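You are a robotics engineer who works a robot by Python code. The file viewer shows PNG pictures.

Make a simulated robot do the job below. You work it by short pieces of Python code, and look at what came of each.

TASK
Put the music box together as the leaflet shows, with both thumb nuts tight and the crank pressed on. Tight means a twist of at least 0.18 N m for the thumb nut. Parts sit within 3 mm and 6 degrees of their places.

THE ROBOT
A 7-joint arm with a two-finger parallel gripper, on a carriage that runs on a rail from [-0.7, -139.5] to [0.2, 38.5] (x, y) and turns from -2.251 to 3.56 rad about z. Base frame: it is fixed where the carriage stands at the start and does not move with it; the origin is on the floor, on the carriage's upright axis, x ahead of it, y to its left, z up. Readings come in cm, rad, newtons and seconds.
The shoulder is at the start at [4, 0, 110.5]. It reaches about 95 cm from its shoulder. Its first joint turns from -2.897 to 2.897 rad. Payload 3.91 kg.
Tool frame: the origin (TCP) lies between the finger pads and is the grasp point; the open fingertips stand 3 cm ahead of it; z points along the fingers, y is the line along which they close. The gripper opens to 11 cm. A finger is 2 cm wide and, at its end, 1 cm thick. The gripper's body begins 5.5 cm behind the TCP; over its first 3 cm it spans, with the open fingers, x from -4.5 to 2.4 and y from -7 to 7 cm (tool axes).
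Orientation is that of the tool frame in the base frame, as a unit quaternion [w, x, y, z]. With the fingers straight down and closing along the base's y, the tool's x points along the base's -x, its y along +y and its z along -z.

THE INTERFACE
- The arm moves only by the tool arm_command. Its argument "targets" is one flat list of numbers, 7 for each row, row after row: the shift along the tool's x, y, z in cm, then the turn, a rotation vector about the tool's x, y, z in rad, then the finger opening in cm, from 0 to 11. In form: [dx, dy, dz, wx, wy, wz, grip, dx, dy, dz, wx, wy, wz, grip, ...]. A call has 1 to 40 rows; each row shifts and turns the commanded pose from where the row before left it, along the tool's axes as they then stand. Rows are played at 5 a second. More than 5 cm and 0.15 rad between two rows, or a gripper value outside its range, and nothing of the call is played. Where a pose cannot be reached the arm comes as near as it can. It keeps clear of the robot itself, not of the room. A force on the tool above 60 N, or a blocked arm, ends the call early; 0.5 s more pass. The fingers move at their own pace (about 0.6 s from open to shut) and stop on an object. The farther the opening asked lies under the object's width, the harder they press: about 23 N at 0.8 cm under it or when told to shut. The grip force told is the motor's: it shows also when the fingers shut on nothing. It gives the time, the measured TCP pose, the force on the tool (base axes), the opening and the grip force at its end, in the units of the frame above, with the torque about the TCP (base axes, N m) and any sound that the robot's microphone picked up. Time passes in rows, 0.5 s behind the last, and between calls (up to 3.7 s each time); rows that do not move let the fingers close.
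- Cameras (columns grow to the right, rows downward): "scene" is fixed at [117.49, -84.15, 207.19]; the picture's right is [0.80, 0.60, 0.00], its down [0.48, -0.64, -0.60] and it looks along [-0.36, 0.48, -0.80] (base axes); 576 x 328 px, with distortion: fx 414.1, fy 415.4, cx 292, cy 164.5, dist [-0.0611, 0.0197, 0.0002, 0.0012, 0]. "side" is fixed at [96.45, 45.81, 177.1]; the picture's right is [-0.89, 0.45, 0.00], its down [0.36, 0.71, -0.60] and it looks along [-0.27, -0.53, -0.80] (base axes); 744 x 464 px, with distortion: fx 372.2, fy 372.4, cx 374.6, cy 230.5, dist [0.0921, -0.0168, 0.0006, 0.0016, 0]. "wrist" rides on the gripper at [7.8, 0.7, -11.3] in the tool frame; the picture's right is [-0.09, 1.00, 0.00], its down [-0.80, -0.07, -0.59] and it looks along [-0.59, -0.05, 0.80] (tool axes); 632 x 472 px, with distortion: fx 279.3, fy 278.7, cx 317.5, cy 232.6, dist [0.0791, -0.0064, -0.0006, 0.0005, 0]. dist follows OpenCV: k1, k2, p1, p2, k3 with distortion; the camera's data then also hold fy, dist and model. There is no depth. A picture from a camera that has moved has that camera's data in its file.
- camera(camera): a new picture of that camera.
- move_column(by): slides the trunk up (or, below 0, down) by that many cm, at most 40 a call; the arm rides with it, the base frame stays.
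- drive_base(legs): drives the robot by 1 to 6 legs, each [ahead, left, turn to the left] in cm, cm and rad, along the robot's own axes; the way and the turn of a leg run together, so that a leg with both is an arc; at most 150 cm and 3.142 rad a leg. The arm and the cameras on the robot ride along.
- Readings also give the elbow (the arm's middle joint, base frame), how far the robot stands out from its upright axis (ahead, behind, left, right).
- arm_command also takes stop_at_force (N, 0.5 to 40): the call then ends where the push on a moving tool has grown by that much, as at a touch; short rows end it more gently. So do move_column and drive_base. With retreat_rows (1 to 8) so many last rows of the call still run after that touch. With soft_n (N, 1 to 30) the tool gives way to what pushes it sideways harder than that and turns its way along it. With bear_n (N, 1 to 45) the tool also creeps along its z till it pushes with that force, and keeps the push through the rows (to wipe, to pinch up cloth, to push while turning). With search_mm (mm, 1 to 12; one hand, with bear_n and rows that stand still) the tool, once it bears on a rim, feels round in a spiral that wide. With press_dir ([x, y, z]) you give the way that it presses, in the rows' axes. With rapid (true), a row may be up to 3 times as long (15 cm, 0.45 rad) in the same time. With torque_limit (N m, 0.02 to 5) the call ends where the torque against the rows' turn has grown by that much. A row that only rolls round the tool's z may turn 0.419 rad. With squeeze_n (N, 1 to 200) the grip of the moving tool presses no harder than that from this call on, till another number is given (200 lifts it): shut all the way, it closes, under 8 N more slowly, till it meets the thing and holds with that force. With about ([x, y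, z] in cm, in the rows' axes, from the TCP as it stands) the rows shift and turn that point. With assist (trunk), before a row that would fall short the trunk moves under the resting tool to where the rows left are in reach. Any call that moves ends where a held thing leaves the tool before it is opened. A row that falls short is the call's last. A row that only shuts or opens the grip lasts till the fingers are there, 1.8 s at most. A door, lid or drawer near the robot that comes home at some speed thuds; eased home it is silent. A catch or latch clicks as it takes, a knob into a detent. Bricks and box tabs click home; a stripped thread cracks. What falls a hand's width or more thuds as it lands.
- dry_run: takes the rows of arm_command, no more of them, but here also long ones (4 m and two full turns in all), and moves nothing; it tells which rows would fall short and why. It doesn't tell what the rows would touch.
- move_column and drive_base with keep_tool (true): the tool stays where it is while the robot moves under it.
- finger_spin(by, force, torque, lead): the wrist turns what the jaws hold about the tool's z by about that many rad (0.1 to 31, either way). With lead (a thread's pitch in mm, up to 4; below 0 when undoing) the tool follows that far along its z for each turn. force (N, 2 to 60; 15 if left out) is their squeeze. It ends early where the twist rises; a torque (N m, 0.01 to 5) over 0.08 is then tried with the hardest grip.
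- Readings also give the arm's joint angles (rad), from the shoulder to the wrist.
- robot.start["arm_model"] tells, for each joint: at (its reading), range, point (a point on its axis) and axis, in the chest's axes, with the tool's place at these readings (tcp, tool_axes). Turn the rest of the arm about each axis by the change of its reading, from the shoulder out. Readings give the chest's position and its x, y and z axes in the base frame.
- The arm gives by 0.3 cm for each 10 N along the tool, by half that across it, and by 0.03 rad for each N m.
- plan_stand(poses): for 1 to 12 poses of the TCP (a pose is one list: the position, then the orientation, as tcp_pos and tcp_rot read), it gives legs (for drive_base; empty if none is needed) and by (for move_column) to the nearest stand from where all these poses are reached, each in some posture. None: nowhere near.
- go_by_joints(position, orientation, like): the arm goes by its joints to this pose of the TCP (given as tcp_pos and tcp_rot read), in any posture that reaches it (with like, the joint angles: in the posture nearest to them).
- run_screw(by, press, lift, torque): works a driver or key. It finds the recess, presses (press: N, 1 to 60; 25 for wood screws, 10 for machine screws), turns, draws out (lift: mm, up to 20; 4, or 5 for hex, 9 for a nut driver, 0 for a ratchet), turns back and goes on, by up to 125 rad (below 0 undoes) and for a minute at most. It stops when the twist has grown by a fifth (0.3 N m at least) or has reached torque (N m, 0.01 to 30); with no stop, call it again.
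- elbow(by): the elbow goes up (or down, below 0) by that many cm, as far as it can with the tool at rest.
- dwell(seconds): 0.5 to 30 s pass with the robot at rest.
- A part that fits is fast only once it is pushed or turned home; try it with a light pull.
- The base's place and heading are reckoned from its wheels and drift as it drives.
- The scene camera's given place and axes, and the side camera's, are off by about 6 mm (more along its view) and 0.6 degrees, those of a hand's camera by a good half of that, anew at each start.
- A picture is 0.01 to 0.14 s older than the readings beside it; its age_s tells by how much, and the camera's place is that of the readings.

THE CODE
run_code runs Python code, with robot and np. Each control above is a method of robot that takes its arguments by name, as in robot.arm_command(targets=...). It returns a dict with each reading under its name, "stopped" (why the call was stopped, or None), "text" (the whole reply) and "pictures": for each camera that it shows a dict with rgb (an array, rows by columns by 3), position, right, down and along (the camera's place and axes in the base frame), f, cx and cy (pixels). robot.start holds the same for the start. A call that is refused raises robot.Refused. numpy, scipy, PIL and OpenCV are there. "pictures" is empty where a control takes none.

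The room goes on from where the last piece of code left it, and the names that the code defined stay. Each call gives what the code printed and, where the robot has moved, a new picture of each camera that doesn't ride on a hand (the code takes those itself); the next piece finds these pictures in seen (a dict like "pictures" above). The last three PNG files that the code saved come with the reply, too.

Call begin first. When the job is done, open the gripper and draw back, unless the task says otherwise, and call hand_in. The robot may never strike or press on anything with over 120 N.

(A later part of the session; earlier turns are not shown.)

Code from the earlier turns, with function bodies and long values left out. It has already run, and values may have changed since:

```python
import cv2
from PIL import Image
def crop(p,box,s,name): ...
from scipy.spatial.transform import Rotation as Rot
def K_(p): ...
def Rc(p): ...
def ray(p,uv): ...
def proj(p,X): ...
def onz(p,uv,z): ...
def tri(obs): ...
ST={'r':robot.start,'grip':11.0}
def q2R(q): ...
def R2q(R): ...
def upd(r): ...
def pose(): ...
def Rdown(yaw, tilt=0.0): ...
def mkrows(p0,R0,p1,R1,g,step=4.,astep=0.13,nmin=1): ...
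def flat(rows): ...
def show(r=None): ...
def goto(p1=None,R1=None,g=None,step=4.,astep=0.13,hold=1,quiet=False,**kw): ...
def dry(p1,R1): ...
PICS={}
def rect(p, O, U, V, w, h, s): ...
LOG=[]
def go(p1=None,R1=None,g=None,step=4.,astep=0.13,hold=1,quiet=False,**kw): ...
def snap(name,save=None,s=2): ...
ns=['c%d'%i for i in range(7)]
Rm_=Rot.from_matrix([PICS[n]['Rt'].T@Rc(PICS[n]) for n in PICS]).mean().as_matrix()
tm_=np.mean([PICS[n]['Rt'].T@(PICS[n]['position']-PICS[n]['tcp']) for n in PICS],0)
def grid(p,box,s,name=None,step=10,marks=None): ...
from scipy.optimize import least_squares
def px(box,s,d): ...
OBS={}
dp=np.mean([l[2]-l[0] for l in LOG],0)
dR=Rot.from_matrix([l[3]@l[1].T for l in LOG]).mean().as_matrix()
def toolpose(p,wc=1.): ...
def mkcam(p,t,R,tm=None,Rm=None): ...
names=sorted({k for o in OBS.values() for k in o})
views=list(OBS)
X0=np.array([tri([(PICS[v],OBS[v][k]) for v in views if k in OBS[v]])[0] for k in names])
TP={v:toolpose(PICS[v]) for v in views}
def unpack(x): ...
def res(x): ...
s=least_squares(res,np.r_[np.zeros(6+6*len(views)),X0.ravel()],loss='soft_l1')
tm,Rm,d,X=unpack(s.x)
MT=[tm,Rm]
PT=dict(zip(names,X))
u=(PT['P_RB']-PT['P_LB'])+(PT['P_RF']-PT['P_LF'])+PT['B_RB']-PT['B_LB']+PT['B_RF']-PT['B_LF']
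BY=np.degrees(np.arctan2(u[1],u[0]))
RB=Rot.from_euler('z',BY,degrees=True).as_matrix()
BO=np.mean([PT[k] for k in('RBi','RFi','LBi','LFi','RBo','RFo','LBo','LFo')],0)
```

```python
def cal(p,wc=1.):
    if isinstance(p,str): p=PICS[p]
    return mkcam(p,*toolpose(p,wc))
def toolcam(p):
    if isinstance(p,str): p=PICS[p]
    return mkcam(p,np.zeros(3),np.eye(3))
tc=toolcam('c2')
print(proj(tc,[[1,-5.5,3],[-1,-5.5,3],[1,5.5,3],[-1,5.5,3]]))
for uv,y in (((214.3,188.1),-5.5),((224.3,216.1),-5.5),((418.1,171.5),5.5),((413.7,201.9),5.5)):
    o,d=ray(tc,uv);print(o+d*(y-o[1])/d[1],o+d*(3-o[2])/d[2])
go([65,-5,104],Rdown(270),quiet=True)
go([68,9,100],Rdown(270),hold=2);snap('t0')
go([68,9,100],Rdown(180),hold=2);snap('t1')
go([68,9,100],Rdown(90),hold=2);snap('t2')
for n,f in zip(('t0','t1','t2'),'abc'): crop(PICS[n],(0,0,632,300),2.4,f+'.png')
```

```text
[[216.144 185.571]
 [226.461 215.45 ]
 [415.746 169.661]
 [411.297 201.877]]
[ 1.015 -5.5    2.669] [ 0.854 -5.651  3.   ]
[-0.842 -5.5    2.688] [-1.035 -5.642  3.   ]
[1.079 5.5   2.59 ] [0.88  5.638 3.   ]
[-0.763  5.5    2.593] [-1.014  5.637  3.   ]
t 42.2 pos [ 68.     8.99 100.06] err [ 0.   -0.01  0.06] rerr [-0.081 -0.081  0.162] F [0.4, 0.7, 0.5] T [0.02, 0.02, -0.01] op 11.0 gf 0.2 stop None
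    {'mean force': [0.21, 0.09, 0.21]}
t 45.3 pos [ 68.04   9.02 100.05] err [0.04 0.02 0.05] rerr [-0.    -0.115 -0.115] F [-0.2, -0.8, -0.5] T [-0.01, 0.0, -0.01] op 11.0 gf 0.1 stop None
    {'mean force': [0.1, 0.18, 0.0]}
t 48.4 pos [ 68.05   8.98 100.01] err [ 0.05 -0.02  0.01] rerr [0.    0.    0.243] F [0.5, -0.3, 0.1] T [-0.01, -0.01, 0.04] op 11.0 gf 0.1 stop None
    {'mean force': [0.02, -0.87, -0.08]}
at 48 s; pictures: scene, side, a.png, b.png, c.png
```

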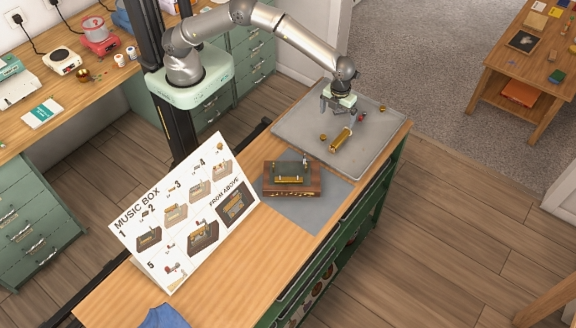

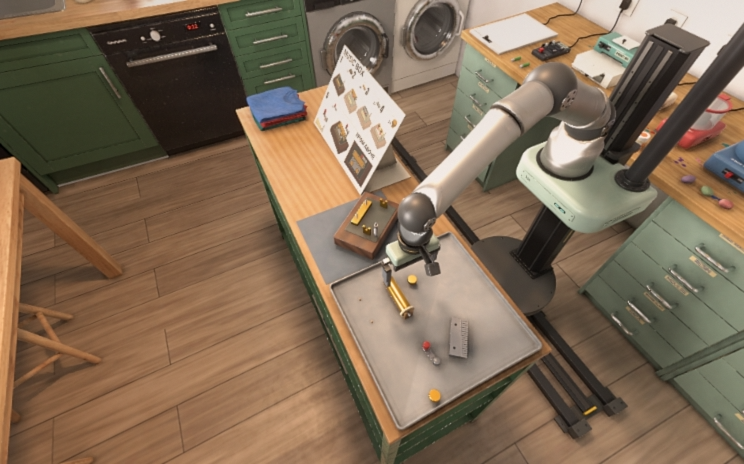

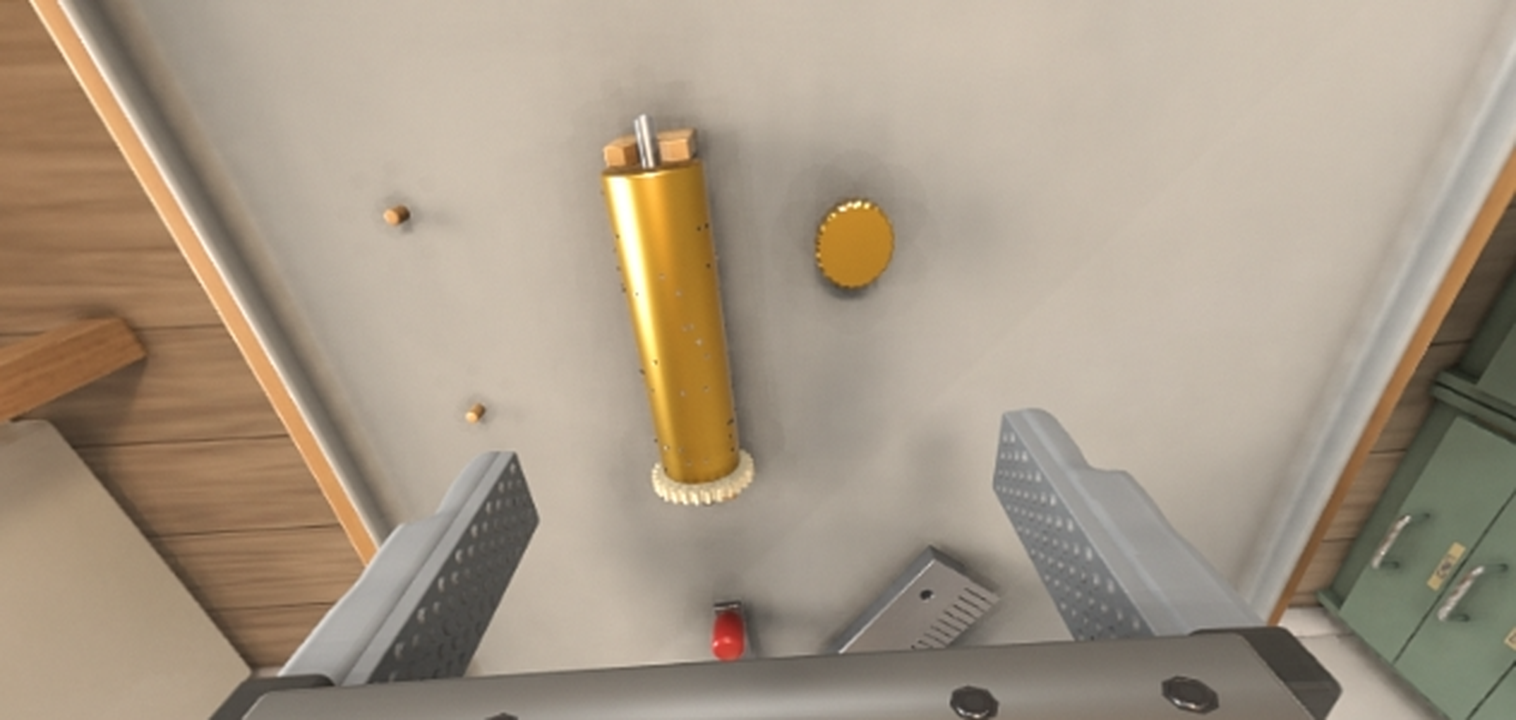

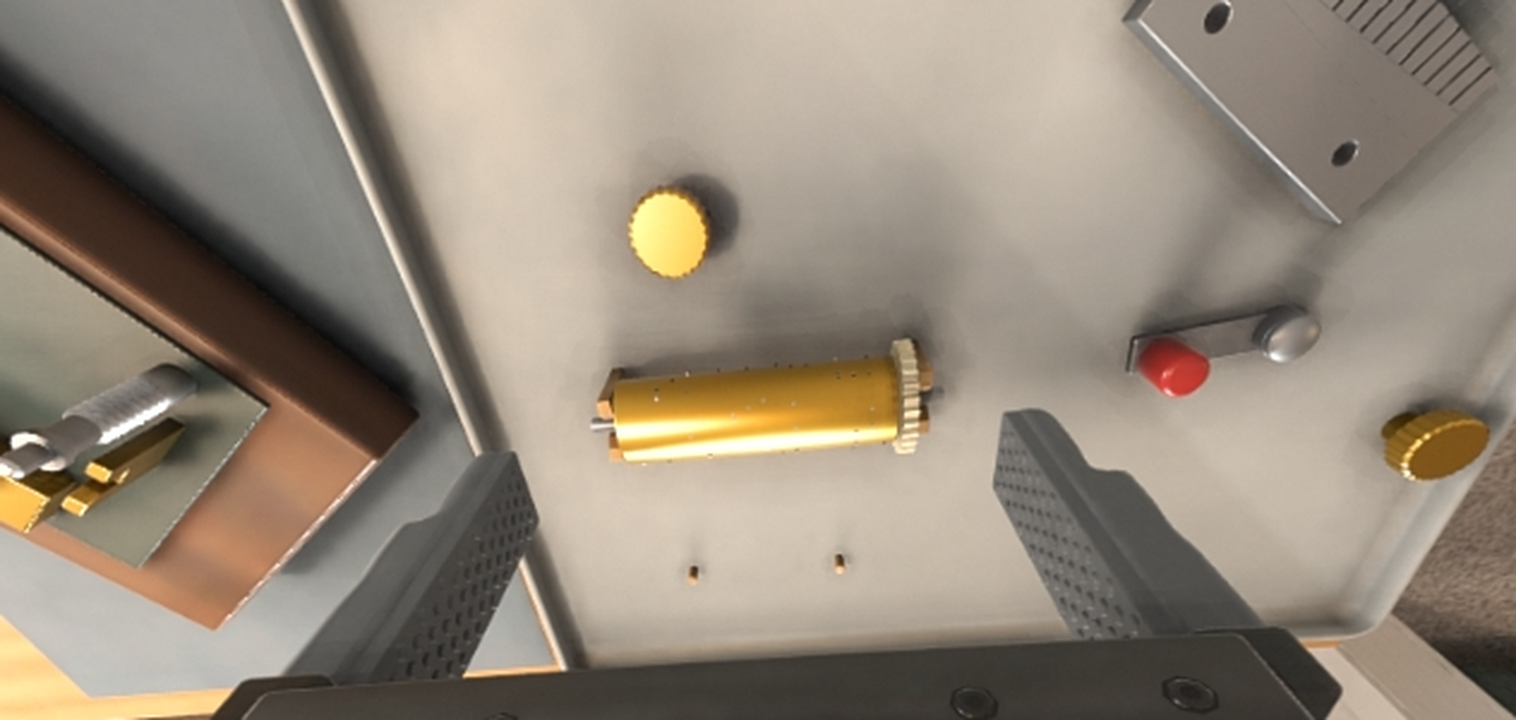

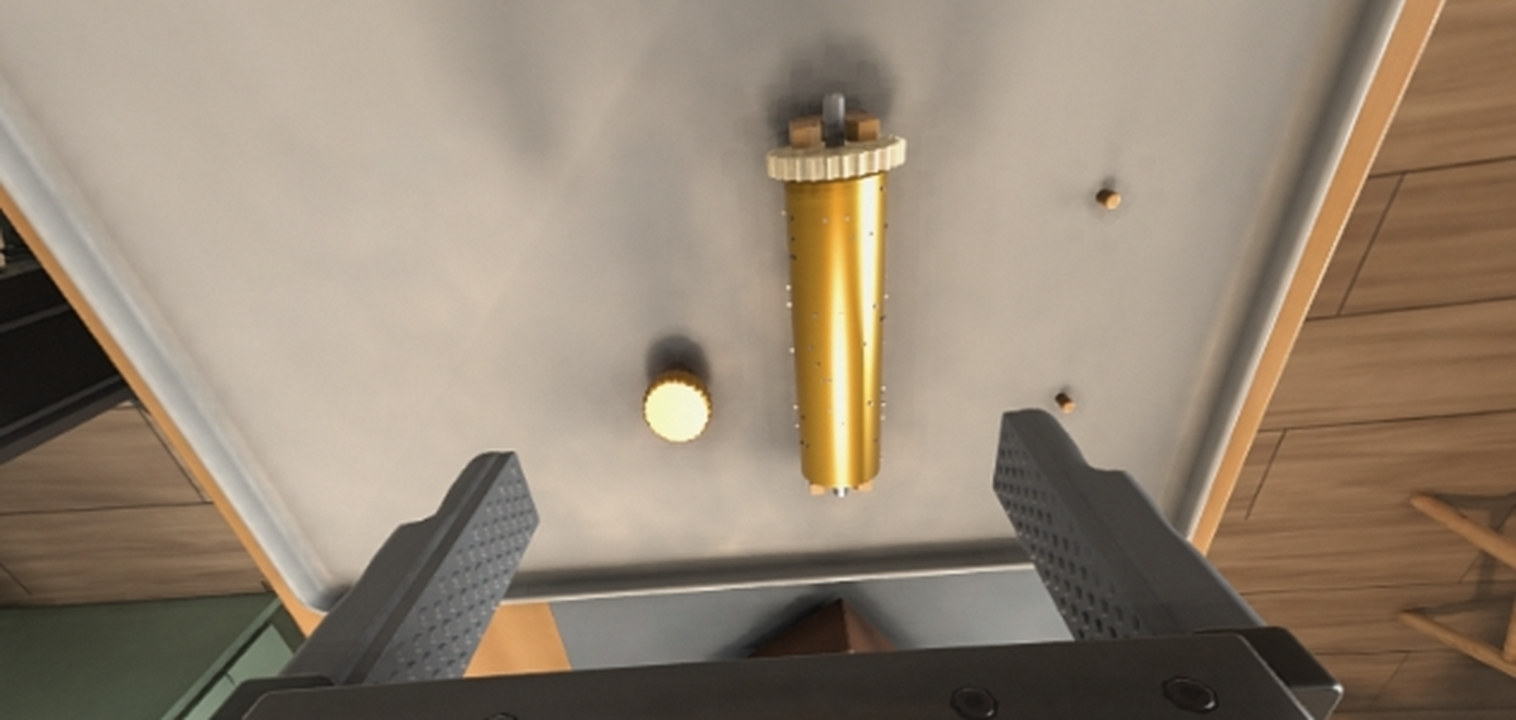

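```python
a=grid(PICS['t0'],(235,35,385,220),5);b=grid(PICS['t2'],(255,30,395,215),5)
Image.fromarray(np.hstack([a,b])).save('a.png')
grid(PICS['t1'],(235,65,405,200),8,'b.png')
ims=[]
for g in (5,0):
    go(g=g,hold=5); p=snap('f%d'%g); ims.append(grid(p,(250,160,390,240),8))
Image.fromarray(np.vstack(ims)).save('c.png')
go(g=6,hold=3)
```

```text
t 50.2 pos [68.06  8.94 99.91] err [ 0.06 -0.06 -0.09] rerr [0.    0.    0.243] F [0.4, 0.3, 0.3] T [0.0, 0.02, 0.01] op 4.98 gf 0.0 stop None
    {'mean force': [0.21, -0.04, -0.24]}
t 52.0 pos [68.06  8.94 99.91] err [ 0.06 -0.06 -0.09] rerr [0.    0.    0.243] F [-0.3, -0.2, 0.0] T [-0.02, 0.01, 0.01] op 0.01 gf 16.7 stop None
    {'mean force': [0.05, -0.18, 0.04]}
t 53.4 pos [68.06  8.94 99.91] err [ 0.06 -0.06 -0.09] rerr [0.    0.    0.243] F [0.3, 0.0, -0.4] T [-0.03, 0.01, -0.05] op 6.01 gf 0.0 stop None
    {'mean force': [-0.03, 0.14, 0.08]}
at 53 s; pictures: scene, side, a.png, b.png, c.png
```

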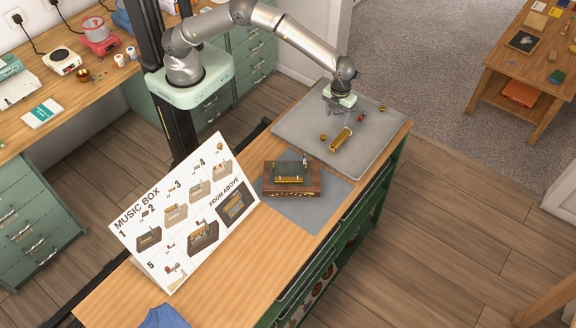

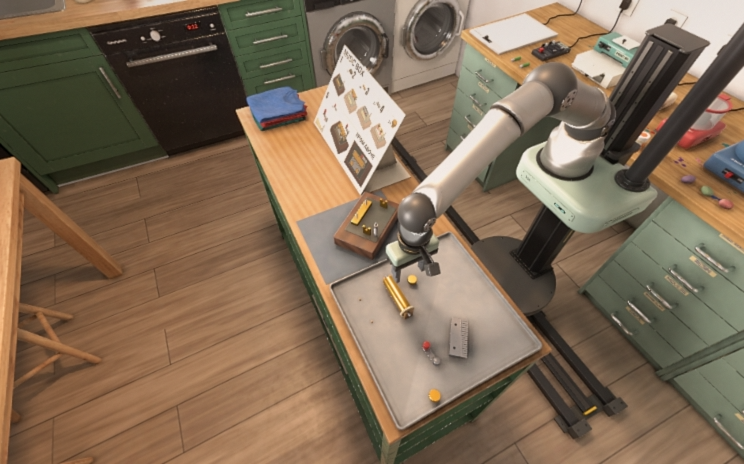

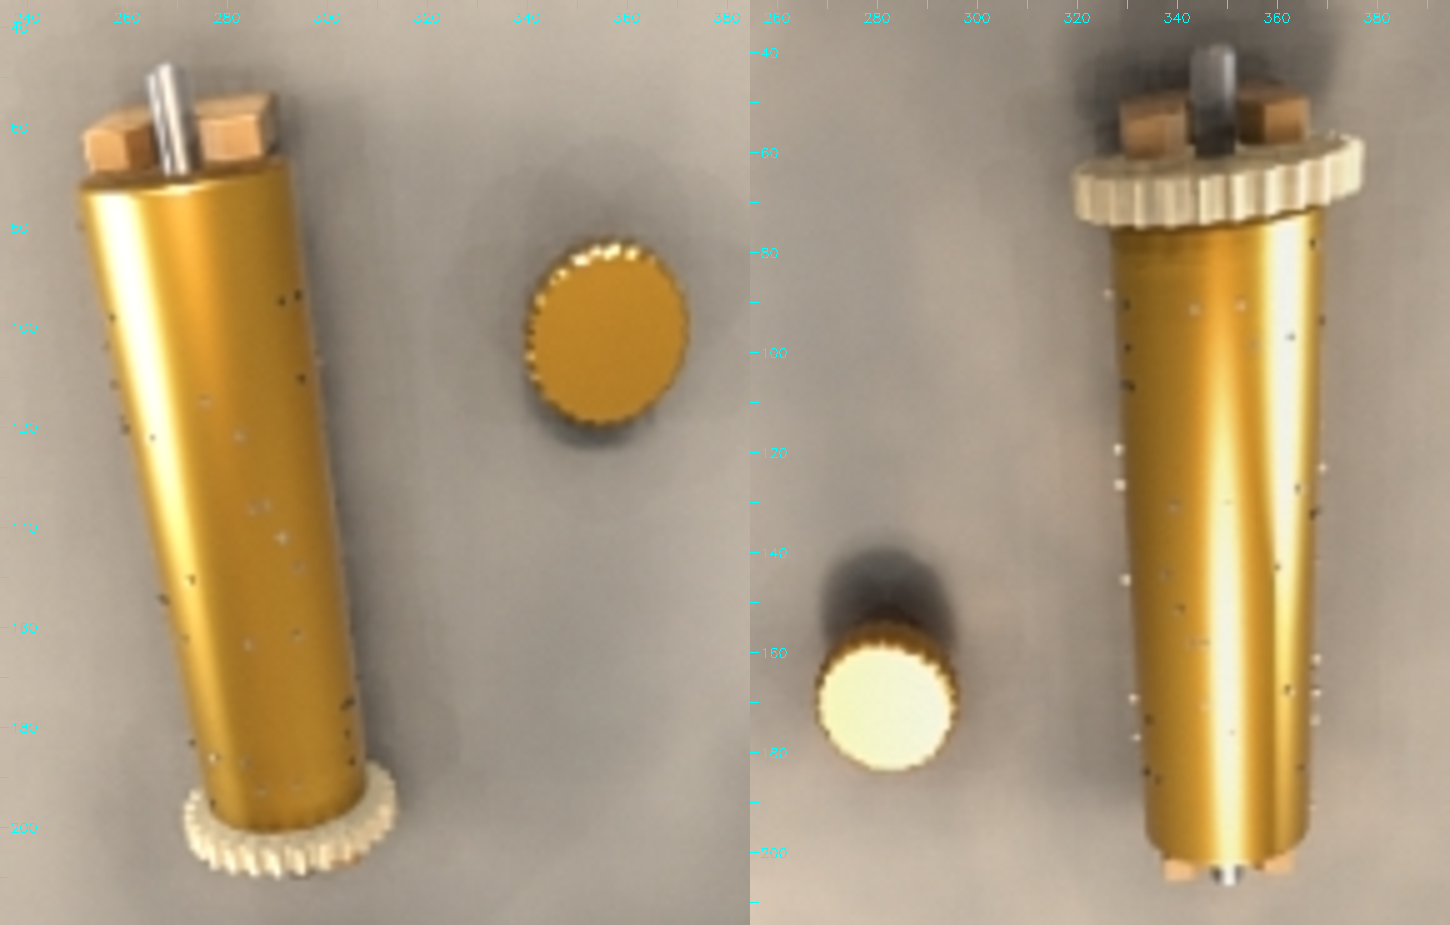

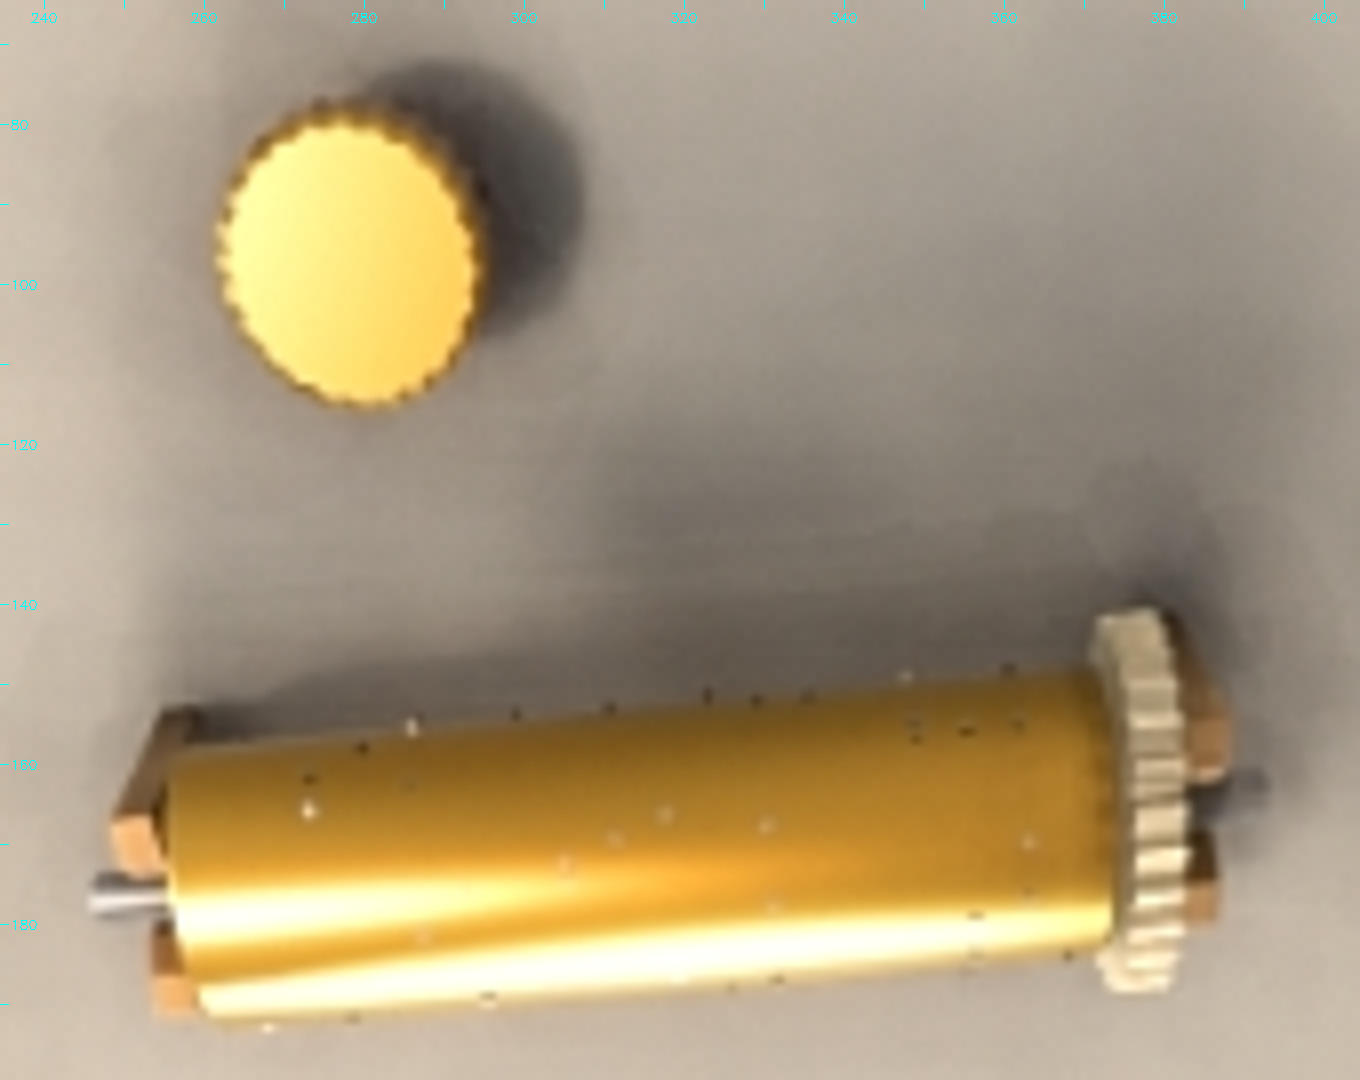

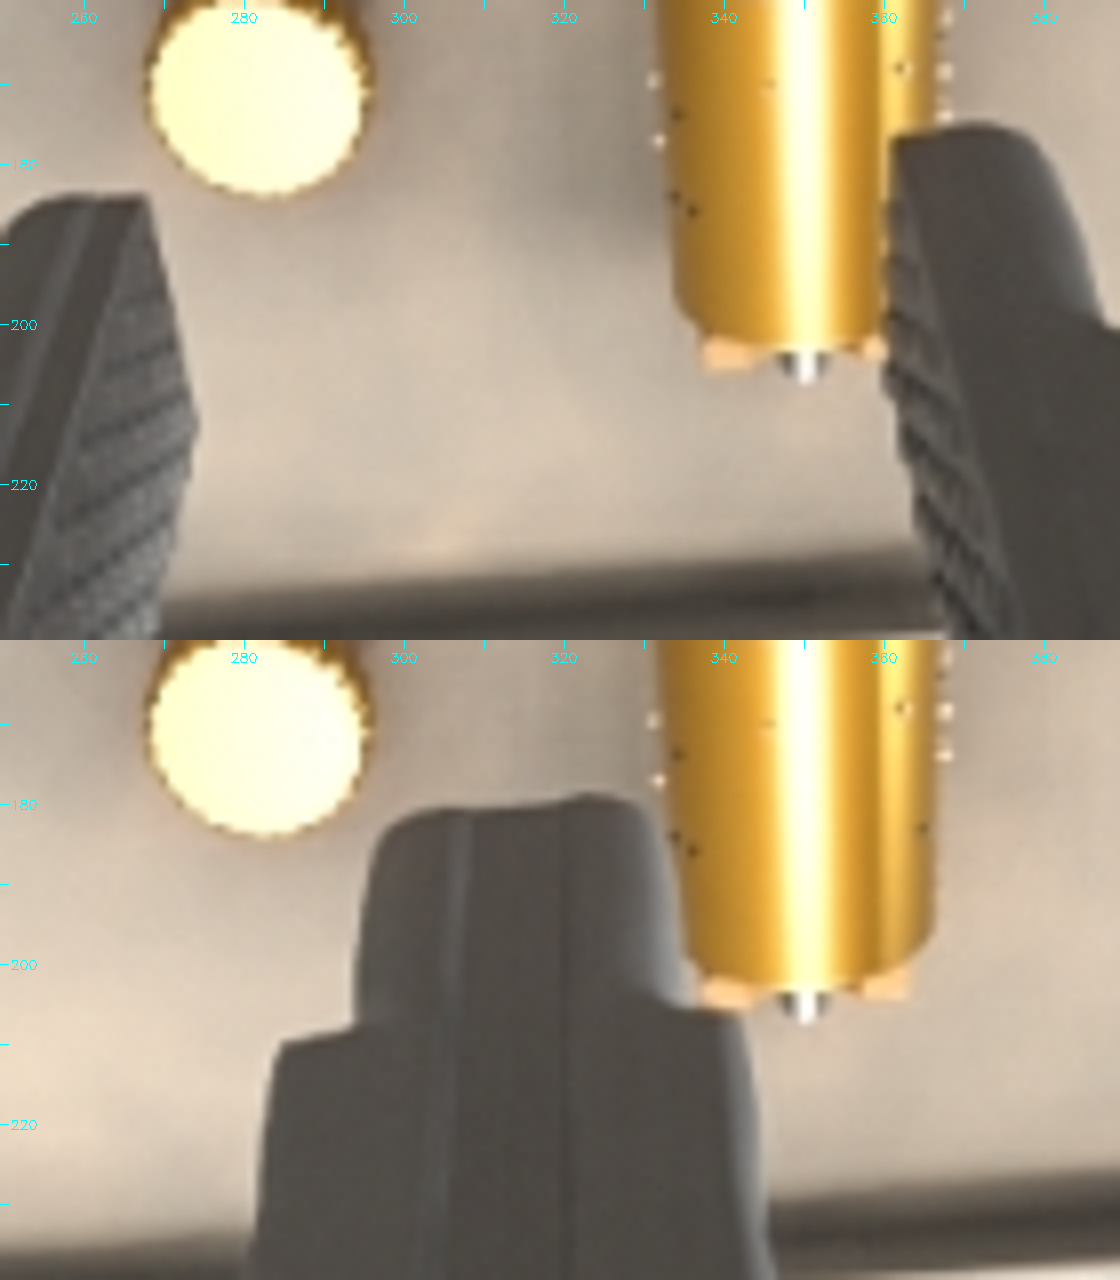

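```python
FO=[((214.3,188.1),1,-5.5),((224.3,216.1),-1,-5.5),((418.1,171.5),1,5.5),((413.7,201.9),-1,5.5),((268.1,184.1),1,-2.49),((274.5,212.8),-1,-2.49),((360.9,176.75),1,2.49),((359.6,206.0),-1,2.49)]
def res2(x):
    r=res(x[:-3]);tm,Rm,d,X=unpack(x[:-3]);w,z,e=x[-3:]
    c=mkcam(PICS['c0'],np.zeros(3),np.eye(3),tm,Rm)
    return np.r_[r,((proj(c,[[sx*w,y+np.sign(y)*e,z] for _,sx,y in FO])-np.array([f[0] for f in FO]))/0.4).ravel(),(z-3)/0.1,e/0.05]
s2=least_squares(res2,np.r_[s.x,.95,3,0],loss='soft_l1')
tm,Rm,d,X=unpack(s2.x[:-3]);print(s2.x[:3],np.degrees(s2.x[3:6]),s2.x[-3:],res2(s2.x)[-18:]);print(s.cost,s2.cost)
MT=[tm,Rm];PT=dict(zip(names,X))
u=(PT['P_RB']-PT['P_LB'])+(PT['P_RF']-PT['P_LF'])+PT['B_RB']-PT['B_LB']+PT['B_RF']-PT['B_LF'];BY=np.degrees(np.arctan2(u[1],u[0]));print('yaw',BY)
RB=Rot.from_euler('z',BY,degrees=True).as_matrix();BO=np.mean([PT[k] for k in('RBi','RFi','LBi','LFi','RBo','RFo','LBo','LFo')],0);BO[2]=0
BM={k:RB.T@(PT[k]-BO) for k in names};print(BO)
for k in names: print(k,BM[k])
from scipy.ndimage import map_coordinates
def samp(p,uv):
    uv=np.asarray(uv);return np.stack([map_coordinates(p['rgb'][...,c].astype(float),[uv[...,1],uv[...,0]],order=3,mode='nearest') for c in range(3)],-1)
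def edge(p,uv,n,rng=3,feat=None):
    ts=np.arange(-rng,rng+.01,.1);P=uv[:,None,:]+ts[None,:,None]*n[:,None,:]
    v=samp(p,P); 
    if feat: v=feat(v)[...,None]
    g=np.linalg.norm(v[:,10:]-v[:,:-10],axis=-1); k=g.argmax(1)
    return uv+ts[k+5][:,None]*n,g.max(1)
def lineedge(p,a,b,N=25,rng=3,feat=None):
    a=np.array(a,float);b=np.array(b,float);d=(b-a)/np.linalg.norm(b-a);n=np.array([-d[1],d[0]])
    return edge(p,np.linspace(a,b,N),np.tile(n,(N,1)),rng,feat)[0]
sat=lambda v:(v[...,0]-v[...,2])/(v[...,0]+20)
E={'t0':[((252,78),(275,190)),((293,72),(307.5,185))],'t2':[((327,80),(333.5,195)),((369,78),(366.5,192))],'t1':[((260,158.5),(368,148.5)),((263,192),(368,183.5))]}
rays=[]
for n,ls in E.items():
    c=cal(n)
    for a,b in ls: rays+=[ray(c,uv) for uv in lineedge(c,a,b,feat=sat)]
O_=np.array([r[0] for r in rays]);D_=np.array([r[1] for r in rays])
def f(x):
    a=np.array([x[2],1,0]);nn=np.cross(D_,a);nn/=np.linalg.norm(nn,axis=1)[:,None]
    return np.abs(((O_-np.array([x[0],9,x[1]]))*nn).sum(1))-x[3]
sc=least_squares(f,[70,88.5,0,1.6],loss='soft_l1',f_scale=0.03);print(sc.x,np.median(np.abs(f(sc.x))))
for nm,ob in (('axle-',[('t0',(267.5,48.5)),('t1',(246,176.3)),('t2',(350,204.5))]),('axle+',[('t2',(347,40)),('t1',(392.5,163.5))]),('nut',[('t0',(356,101)),('t1',(278,97.3)),('t2',(281.7,171))])):
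    print(nm,tri([(cal(n),uv) for n,uv in ob]))
```

```text
[-0.084  0.166  0.224] [ 0.166 -0.134  0.109] [0.931 2.984 0.044] [-0.064 -0.037 -0.193  0.19  -0.312  0.137 -0.073  0.118  0.425  0.074 -0.056 -0.561 -0.751 -0.244  2.082  0.313 -0.163  0.872]
48.86218693126297 51.55061493457437
yaw 36.46907994002915
[ 64.925 -14.999   0.   ]
B_LB [-5.027 -3.704 90.53 ]
B_LF [-5.05  -5.828 90.571]
B_RB [ 4.459 -3.704 90.577]
B_RF [ 4.471 -5.823 90.555]
FL [-5.636  0.009 91.471]
FR [ 5.644  0.03  91.461]
LBi [-5.411  1.187 92.596]
LBo [-5.871  1.191 92.586]
LFi [-5.405 -1.189 92.584]
LFo [-5.879 -1.181 92.591]
P_LB [-7.019  3.748 89.361]
P_LF [-7.024 -6.51  89.308]
P_RB [ 7.256  3.748 89.257]
P_RF [ 7.237 -6.515 89.37 ]
RBi [ 5.403  1.192 92.556]
RBo [ 5.866  1.177 92.599]
RFi [ 5.407 -1.188 92.549]
RFo [ 5.891 -1.188 92.531]
S_L [-3.279 -4.742 92.828]
S_R [ 2.68  -4.766 92.772]
W [ 5.052  2.627 95.248]
[70.689 87.644  0.002  1.466] 0.033113696555674976
axle- (array([70.693,  2.536, 87.7  ]), array([0.052, 0.084, 0.055]))
axle+ (array([70.606, 15.429, 87.833]), array([0.004, 0.004]))
nut (array([64.637,  6.412, 87.35 ]), array([0.025, 0.03 , 0.045]))
at 53 s; pictures: none, as the robot has not moved
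```

```python
def raycyl(c,uv,P,a,r):
    o,d=ray(c,uv);a=np.array(a,float)/np.linalg.norm(a);w=o-P;w_=w-a*(w@a);d_=d-a*(d@a)
    A=d_@d_;B=2*w_@d_;C=w_@w_-r*r;disc=B*B-4*A*C
    t=(-B-np.sqrt(max(disc,0)))/(2*A);return (o+t*d-P)@a
def circ(P,a,r,N=60):
    a=np.array(a,float)/np.linalg.norm(a);e=np.cross(a,[0,0,1.]) if abs(a[2])<.9 else np.cross(a,[1.,0,0]);e/=np.linalg.norm(e);f=np.cross(a,e);t=np.linspace(0,2*np.pi,N)
    return np.array(P)+r*(np.cos(t)[:,None]*e+np.sin(t)[:,None]*f)
def over(c,box,s,curves,name=None,col=(255,0,255)):
    im=grid(c,box,s).copy()
    for cv in curves:
        uv=proj(c,cv);P=((uv-np.array(box[:2])+.5)*s-.5)*16
        if len(P)==1: cv2.circle(im,tuple(int(v) for v in P[0]),32,col,-1,cv2.LINE_AA,4)
        else: cv2.polylines(im,[P.astype(np.int32)],False,col,1,cv2.LINE_AA,4)
    if name: Image.fromarray(im).save(name)
    return im
CP=np.array([70.689,9,87.66]);ay=[0,1,0]
print('drum end',[raycyl(cal(n),uv,CP,ay,1.48) for n,uv in (('t0',(268,71.8)),('t0',(280,70.8)),('t1',(255.6,170)),('t1',(257,180)),('t2',(350,202.7)))])
print('gear out',[raycyl(cal(n),uv,CP,ay,1.88) for n,uv in (('t2',(347,64)),('t2',(360,62.3)),('t1',(382.8,167)),('t1',(382.8,175)),('t0',(291,209.5)))])
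print('gear in',[raycyl(cal(n),uv,CP,ay,1.88) for n,uv in (('t2',(347,74.3)),('t2',(360,72.6)),('t1',(376.3,167)),('t1',(376.3,175)))])
def cylm(P,a,e0=-5.3,g0=4.85,g1=5.3):
    a=np.array(a,float);return [circ(P+a*e0,a,1.48),circ(P+a*g0,a,1.88),circ(P+a*g1,a,1.88),circ(P+a*6.45,a,.3),circ(P-a*6.45,a,.3)]
cv_=cylm(CP,ay)
a=over(cal('t0'),(235,35,335,220),5,cv_);b=over(cal('t2'),(300,30,395,215),5,cv_)
Image.fromarray(np.hstack([a,b])).save('a.png');over(cal('t1'),(235,130,405,200),8,cv_,'b.png')
```

```text
drum end [np.float64(-5.268763958004159), np.float64(-5.240116893616358), np.float64(-5.260021119086826), np.float64(-5.251438173832243), np.float64(-5.346996396703489)]
gear out [np.float64(5.291825019905685), np.float64(5.292197686178287), np.float64(5.292969055751527), np.float64(5.312437899524227), np.float64(5.341395840438286)]
gear in [np.float64(4.724767972474011), np.float64(4.725093813997635), np.float64(4.773495978796557), np.float64(4.782204837266594)]
at 53 s; pictures: a.png, b.png
```

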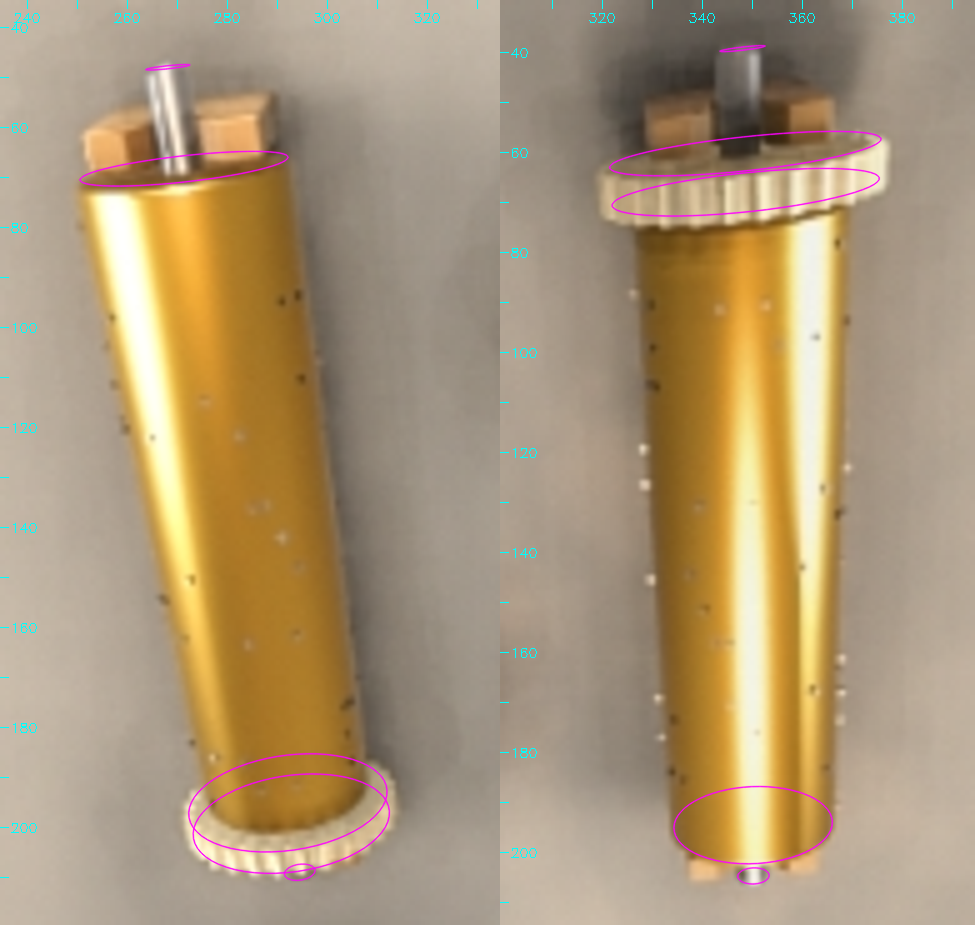

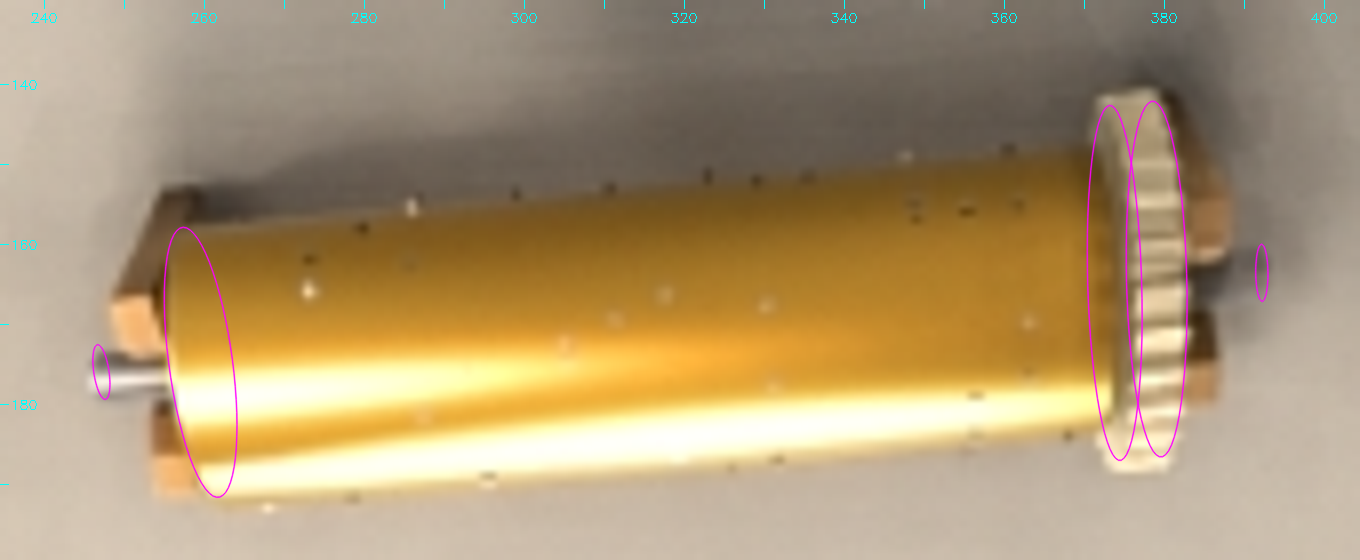

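```python
go([70.69,9.01,97],Rdown(180),g=5,quiet=True)
go([70.69,9.01,95],Rdown(270),hold=2);snap('g0')
r=go([70.69,9.01,89.7],step=1,hold=3,stop_at_force=5);snap('g1')
Image.fromarray(np.hstack([over(cal(n),(230,20,410,290),4,cylm(CP+[0,.01,0],ay,-5.27,4.75,5.29)) for n in('g0','g1')])).save('a.png')
```

```text
t 59.5 pos [70.81  8.93 95.09] err [ 0.12 -0.08  0.09] rerr [-0.081 -0.081  0.243] F [-0.7, 0.4, -0.3] T [0.01, 0.0, 0.0] op 5.02 gf 0.1 stop None
    {'mean force': [0.01, 0.15, 0.37]}
t 62.4 pos [70.69  9.01 89.79] err [0.   0.   0.09] rerr [0.    0.    0.162] F [0.5, 0.0, -0.7] T [-0.02, 0.0, 0.02] op 5.02 gf 0.0 stop None
    {'mean force': [0.04, -0.1, -0.47]}
at 62 s; pictures: scene, side, a.png
```

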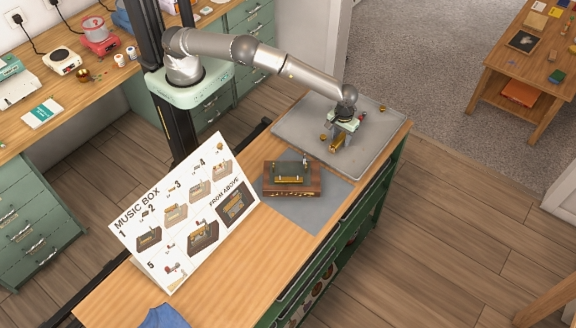

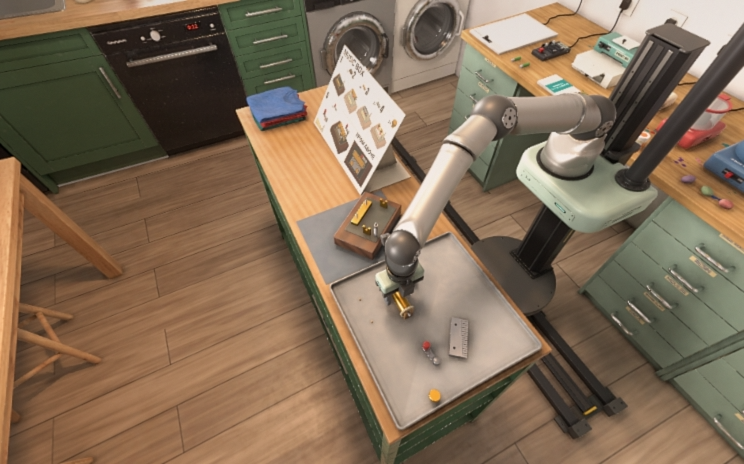

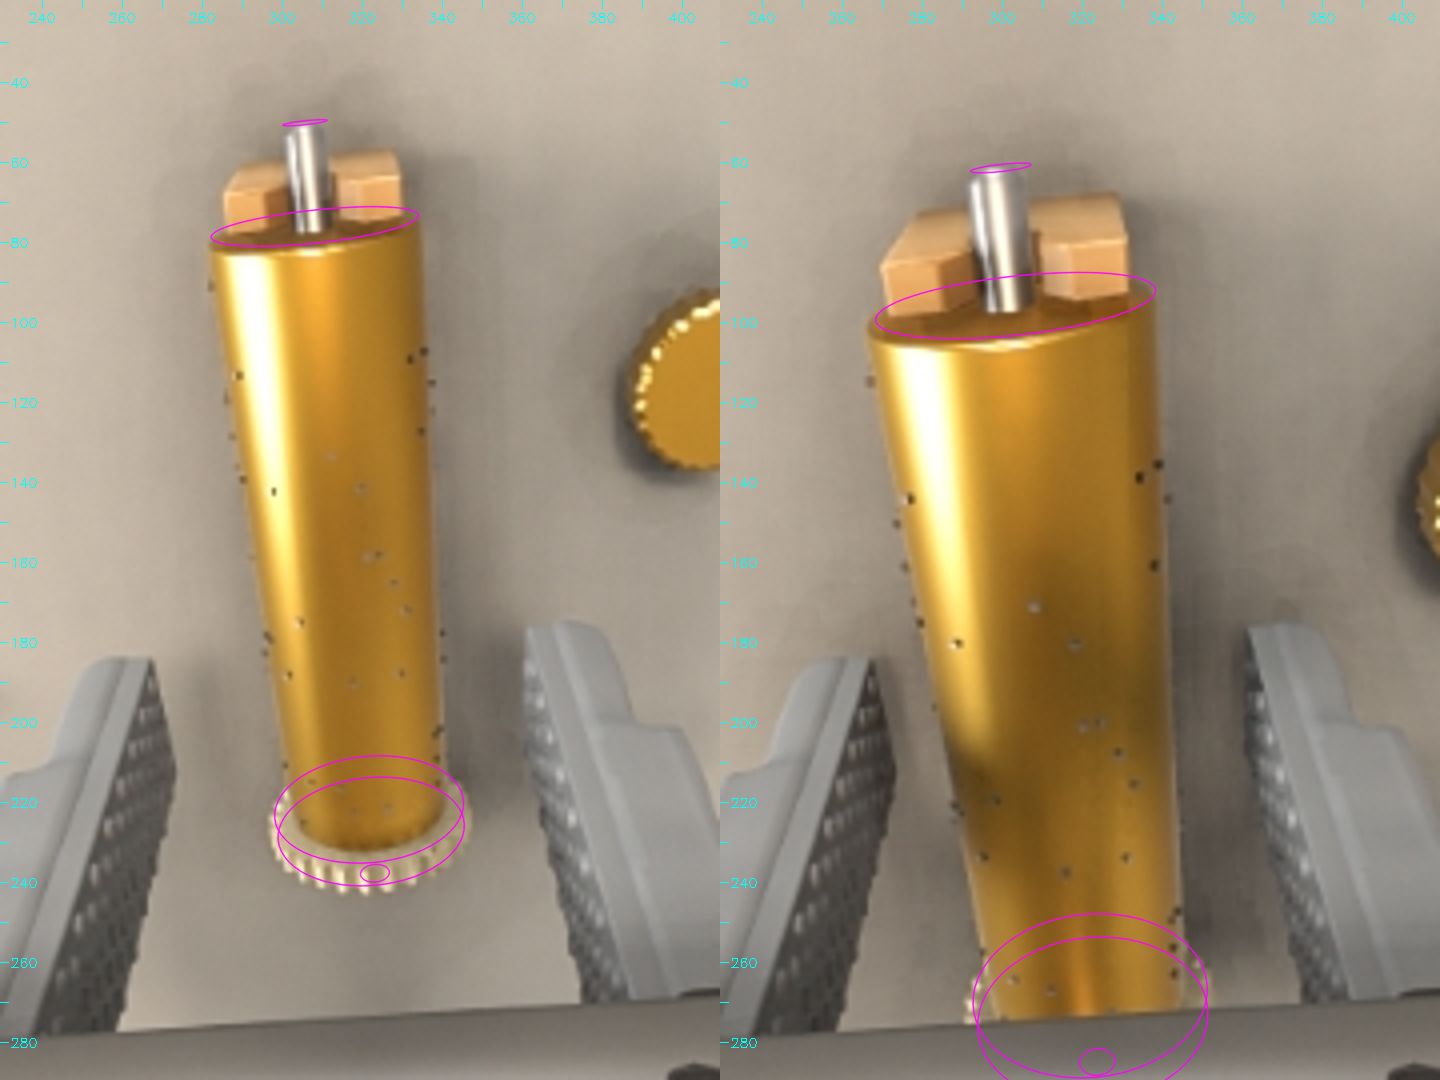

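```python
print(ST['r']['elbow'],ST['r']['joint angles'])
go(g=3.6,hold=2,quiet=True)
go(g=2.0,hold=5);snap('g2')
go([70.69,9.01,92.5],step=0.7,stop_at_force=10)
go([70.69,9.01,101],step=2,hold=3);snap('g3')
def inhand(x0=0,z=2.05): return cylm(np.array([x0,0,z]),[-1,0,0],-5.27,4.75,5.29)
Image.fromarray(np.hstack([over(toolcam(n),(240,40,400,290),4.5,inhand()) for n in('g2','g3')])).save('a.png')
```

```text
[40.05, -5.48, 123.15] [0.061, 1.152, 0.599, 1.03, -0.609, 1.119, -1.068]
t 65.0 pos [70.69  9.   89.78] err [ 0.   -0.01  0.08] rerr [0.    0.    0.162] F [-0.5, -1.3, 0.2] T [0.0, -0.04, -0.02] op 3.18 gf 22.4 stop None
    {'mean force': [0.22, -0.08, -0.2]}
t 66.5 pos [70.55  9.06 92.68] err [-0.14  0.05  0.18] rerr [0.    0.    0.162] F [-0.4, 0.1, -0.3] T [-0.03, -0.01, 0.01] op 3.18 gf 22.9 stop None
t 68.2 pos [ 70.58   9.07 101.15] err [-0.11  0.06  0.15] rerr [0.    0.    0.162] F [-0.4, -0.3, -1.6] T [0.02, -0.01, -0.01] op 3.18 gf 22.9 stop None
    {'mean force': [-0.33, -0.29, -1.44]}
at 68 s; pictures: scene, side, a.png
```

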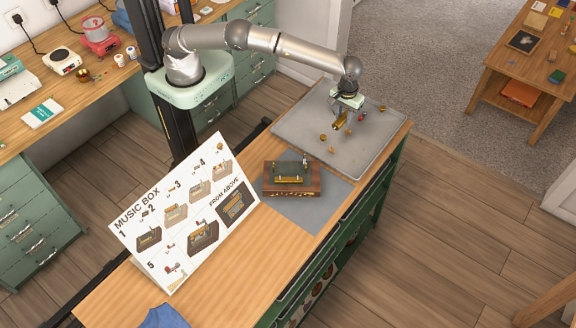

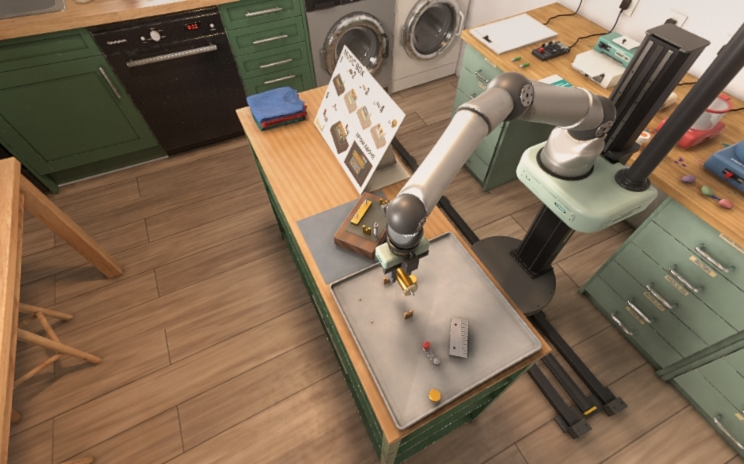

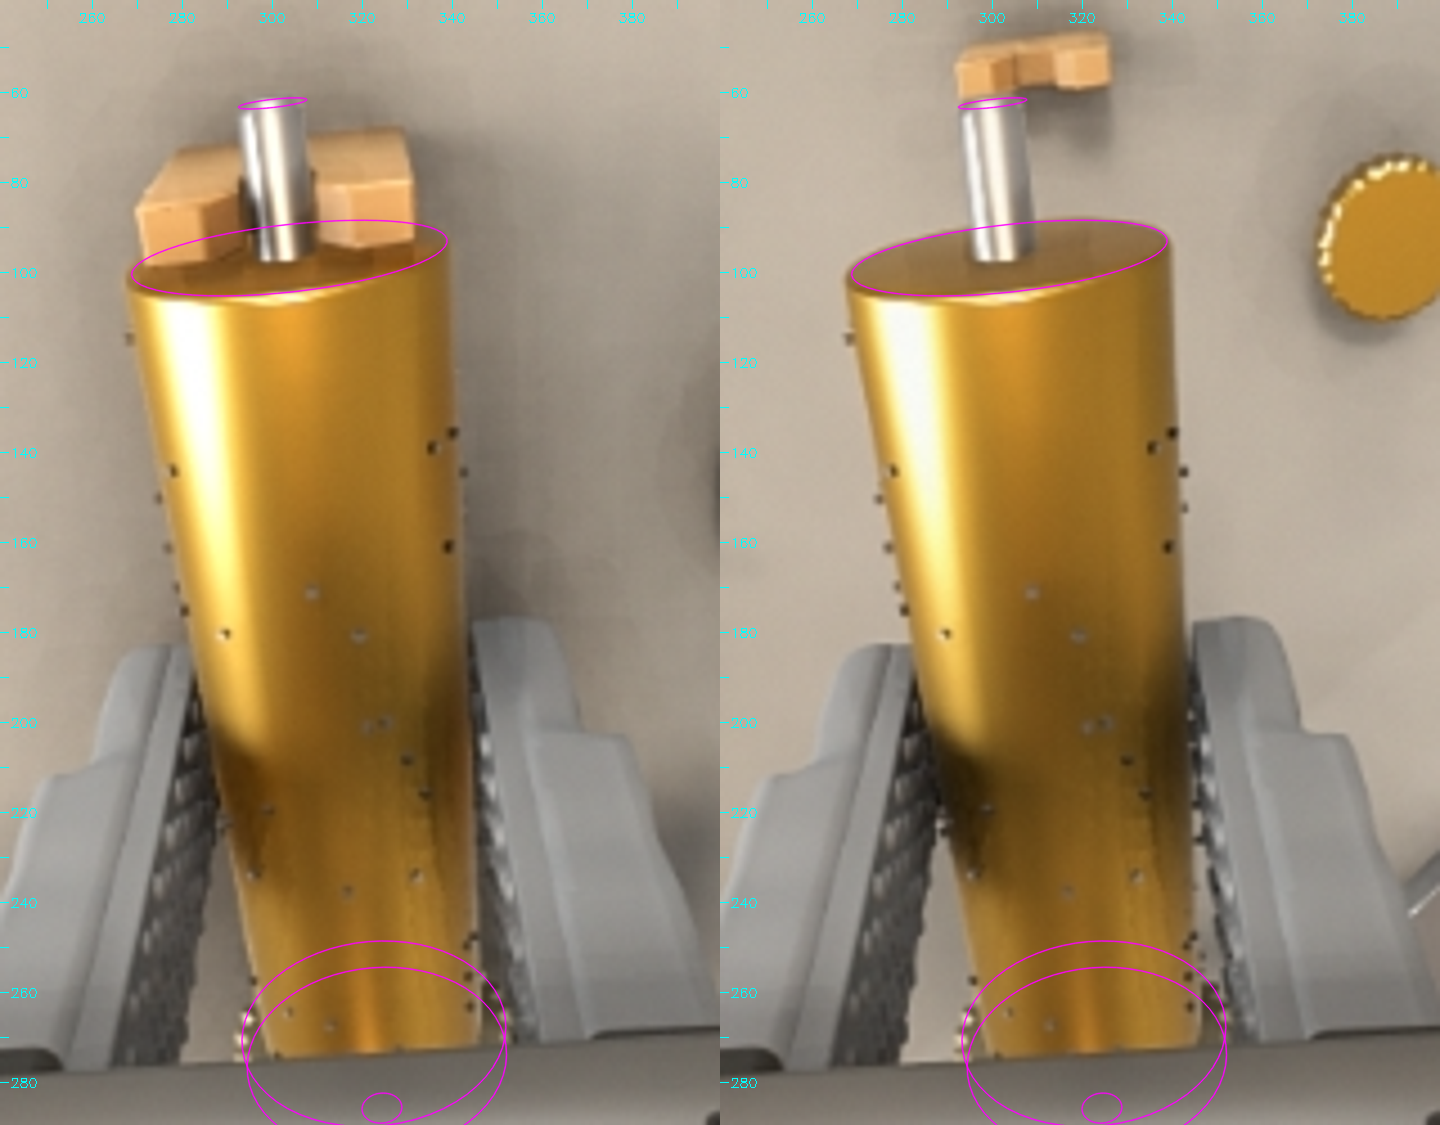

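```python
def B2W(q): return (np.atleast_2d(np.array(q,float))@RB.T+BO)
def rectc(u0,u1,v0,v1,z): return np.array([[u0,v0,z],[u1,v0,z],[u1,v1,z],[u0,v1,z],[u0,v0,z]])
def dens(c,n=12): return np.vstack([np.linspace(c[i],c[i+1],n) for i in range(len(c)-1)])
def boxm():
    cs=[dens(rectc(-7.02,7.245,-6.512,3.748,89.33)),dens(rectc(-5.04,4.465,-5.825,-3.704,90.56))]
    for sg in(-1,1):
        for v0,v1 in((-1.19,-.6),(.6,1.19)): cs.append(dens(rectc(sg*5.406,sg*5.877,v0,v1,92.57)))
        cs.append(dens(rectc(sg*5.406,sg*5.877,-.33,.33,91.47)))
    cs+=[circ([-3.29,-4.757,92.8],[0,0,1],.2),circ([2.69,-4.757,92.8],[0,0,1],.2),circ([5.052,2.627,95.25],[0,0,1],.2)]
    return [B2W(c) for c in cs]
go([67,-5,102],Rdown(BY+200),step=3,quiet=True)
r=upd(robot.elbow(by=10));print(r['elbow'],r['tcp_pos'])
go(BO+[0,0,101],Rdown(BY+180),step=3,quiet=True);print(ST['r']['elbow'])
go(BO+[0,0,97.3],step=1,hold=3,stop_at_force=3);snap('p0')
over(cal('p0'),(170,10,450,290),4.5,boxm(),'a.png');
```

```text
[33.11, -6.58, 135.27] [67.08, -4.95, 102.11]
[32.0, -9.95, 136.08]
t 74.5 pos [ 64.92 -15.03  97.3 ] err [-0.005 -0.031  0.   ] rerr [ 0.145 -0.073  0.002] F [-0.4, -0.3, -1.7] T [-0.03, 0.01, 0.0] op 3.18 gf 22.9 stop None
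    {'mean force': [-0.08, -0.29, -1.98]}
at 75 s; pictures: scene, side, a.png
```

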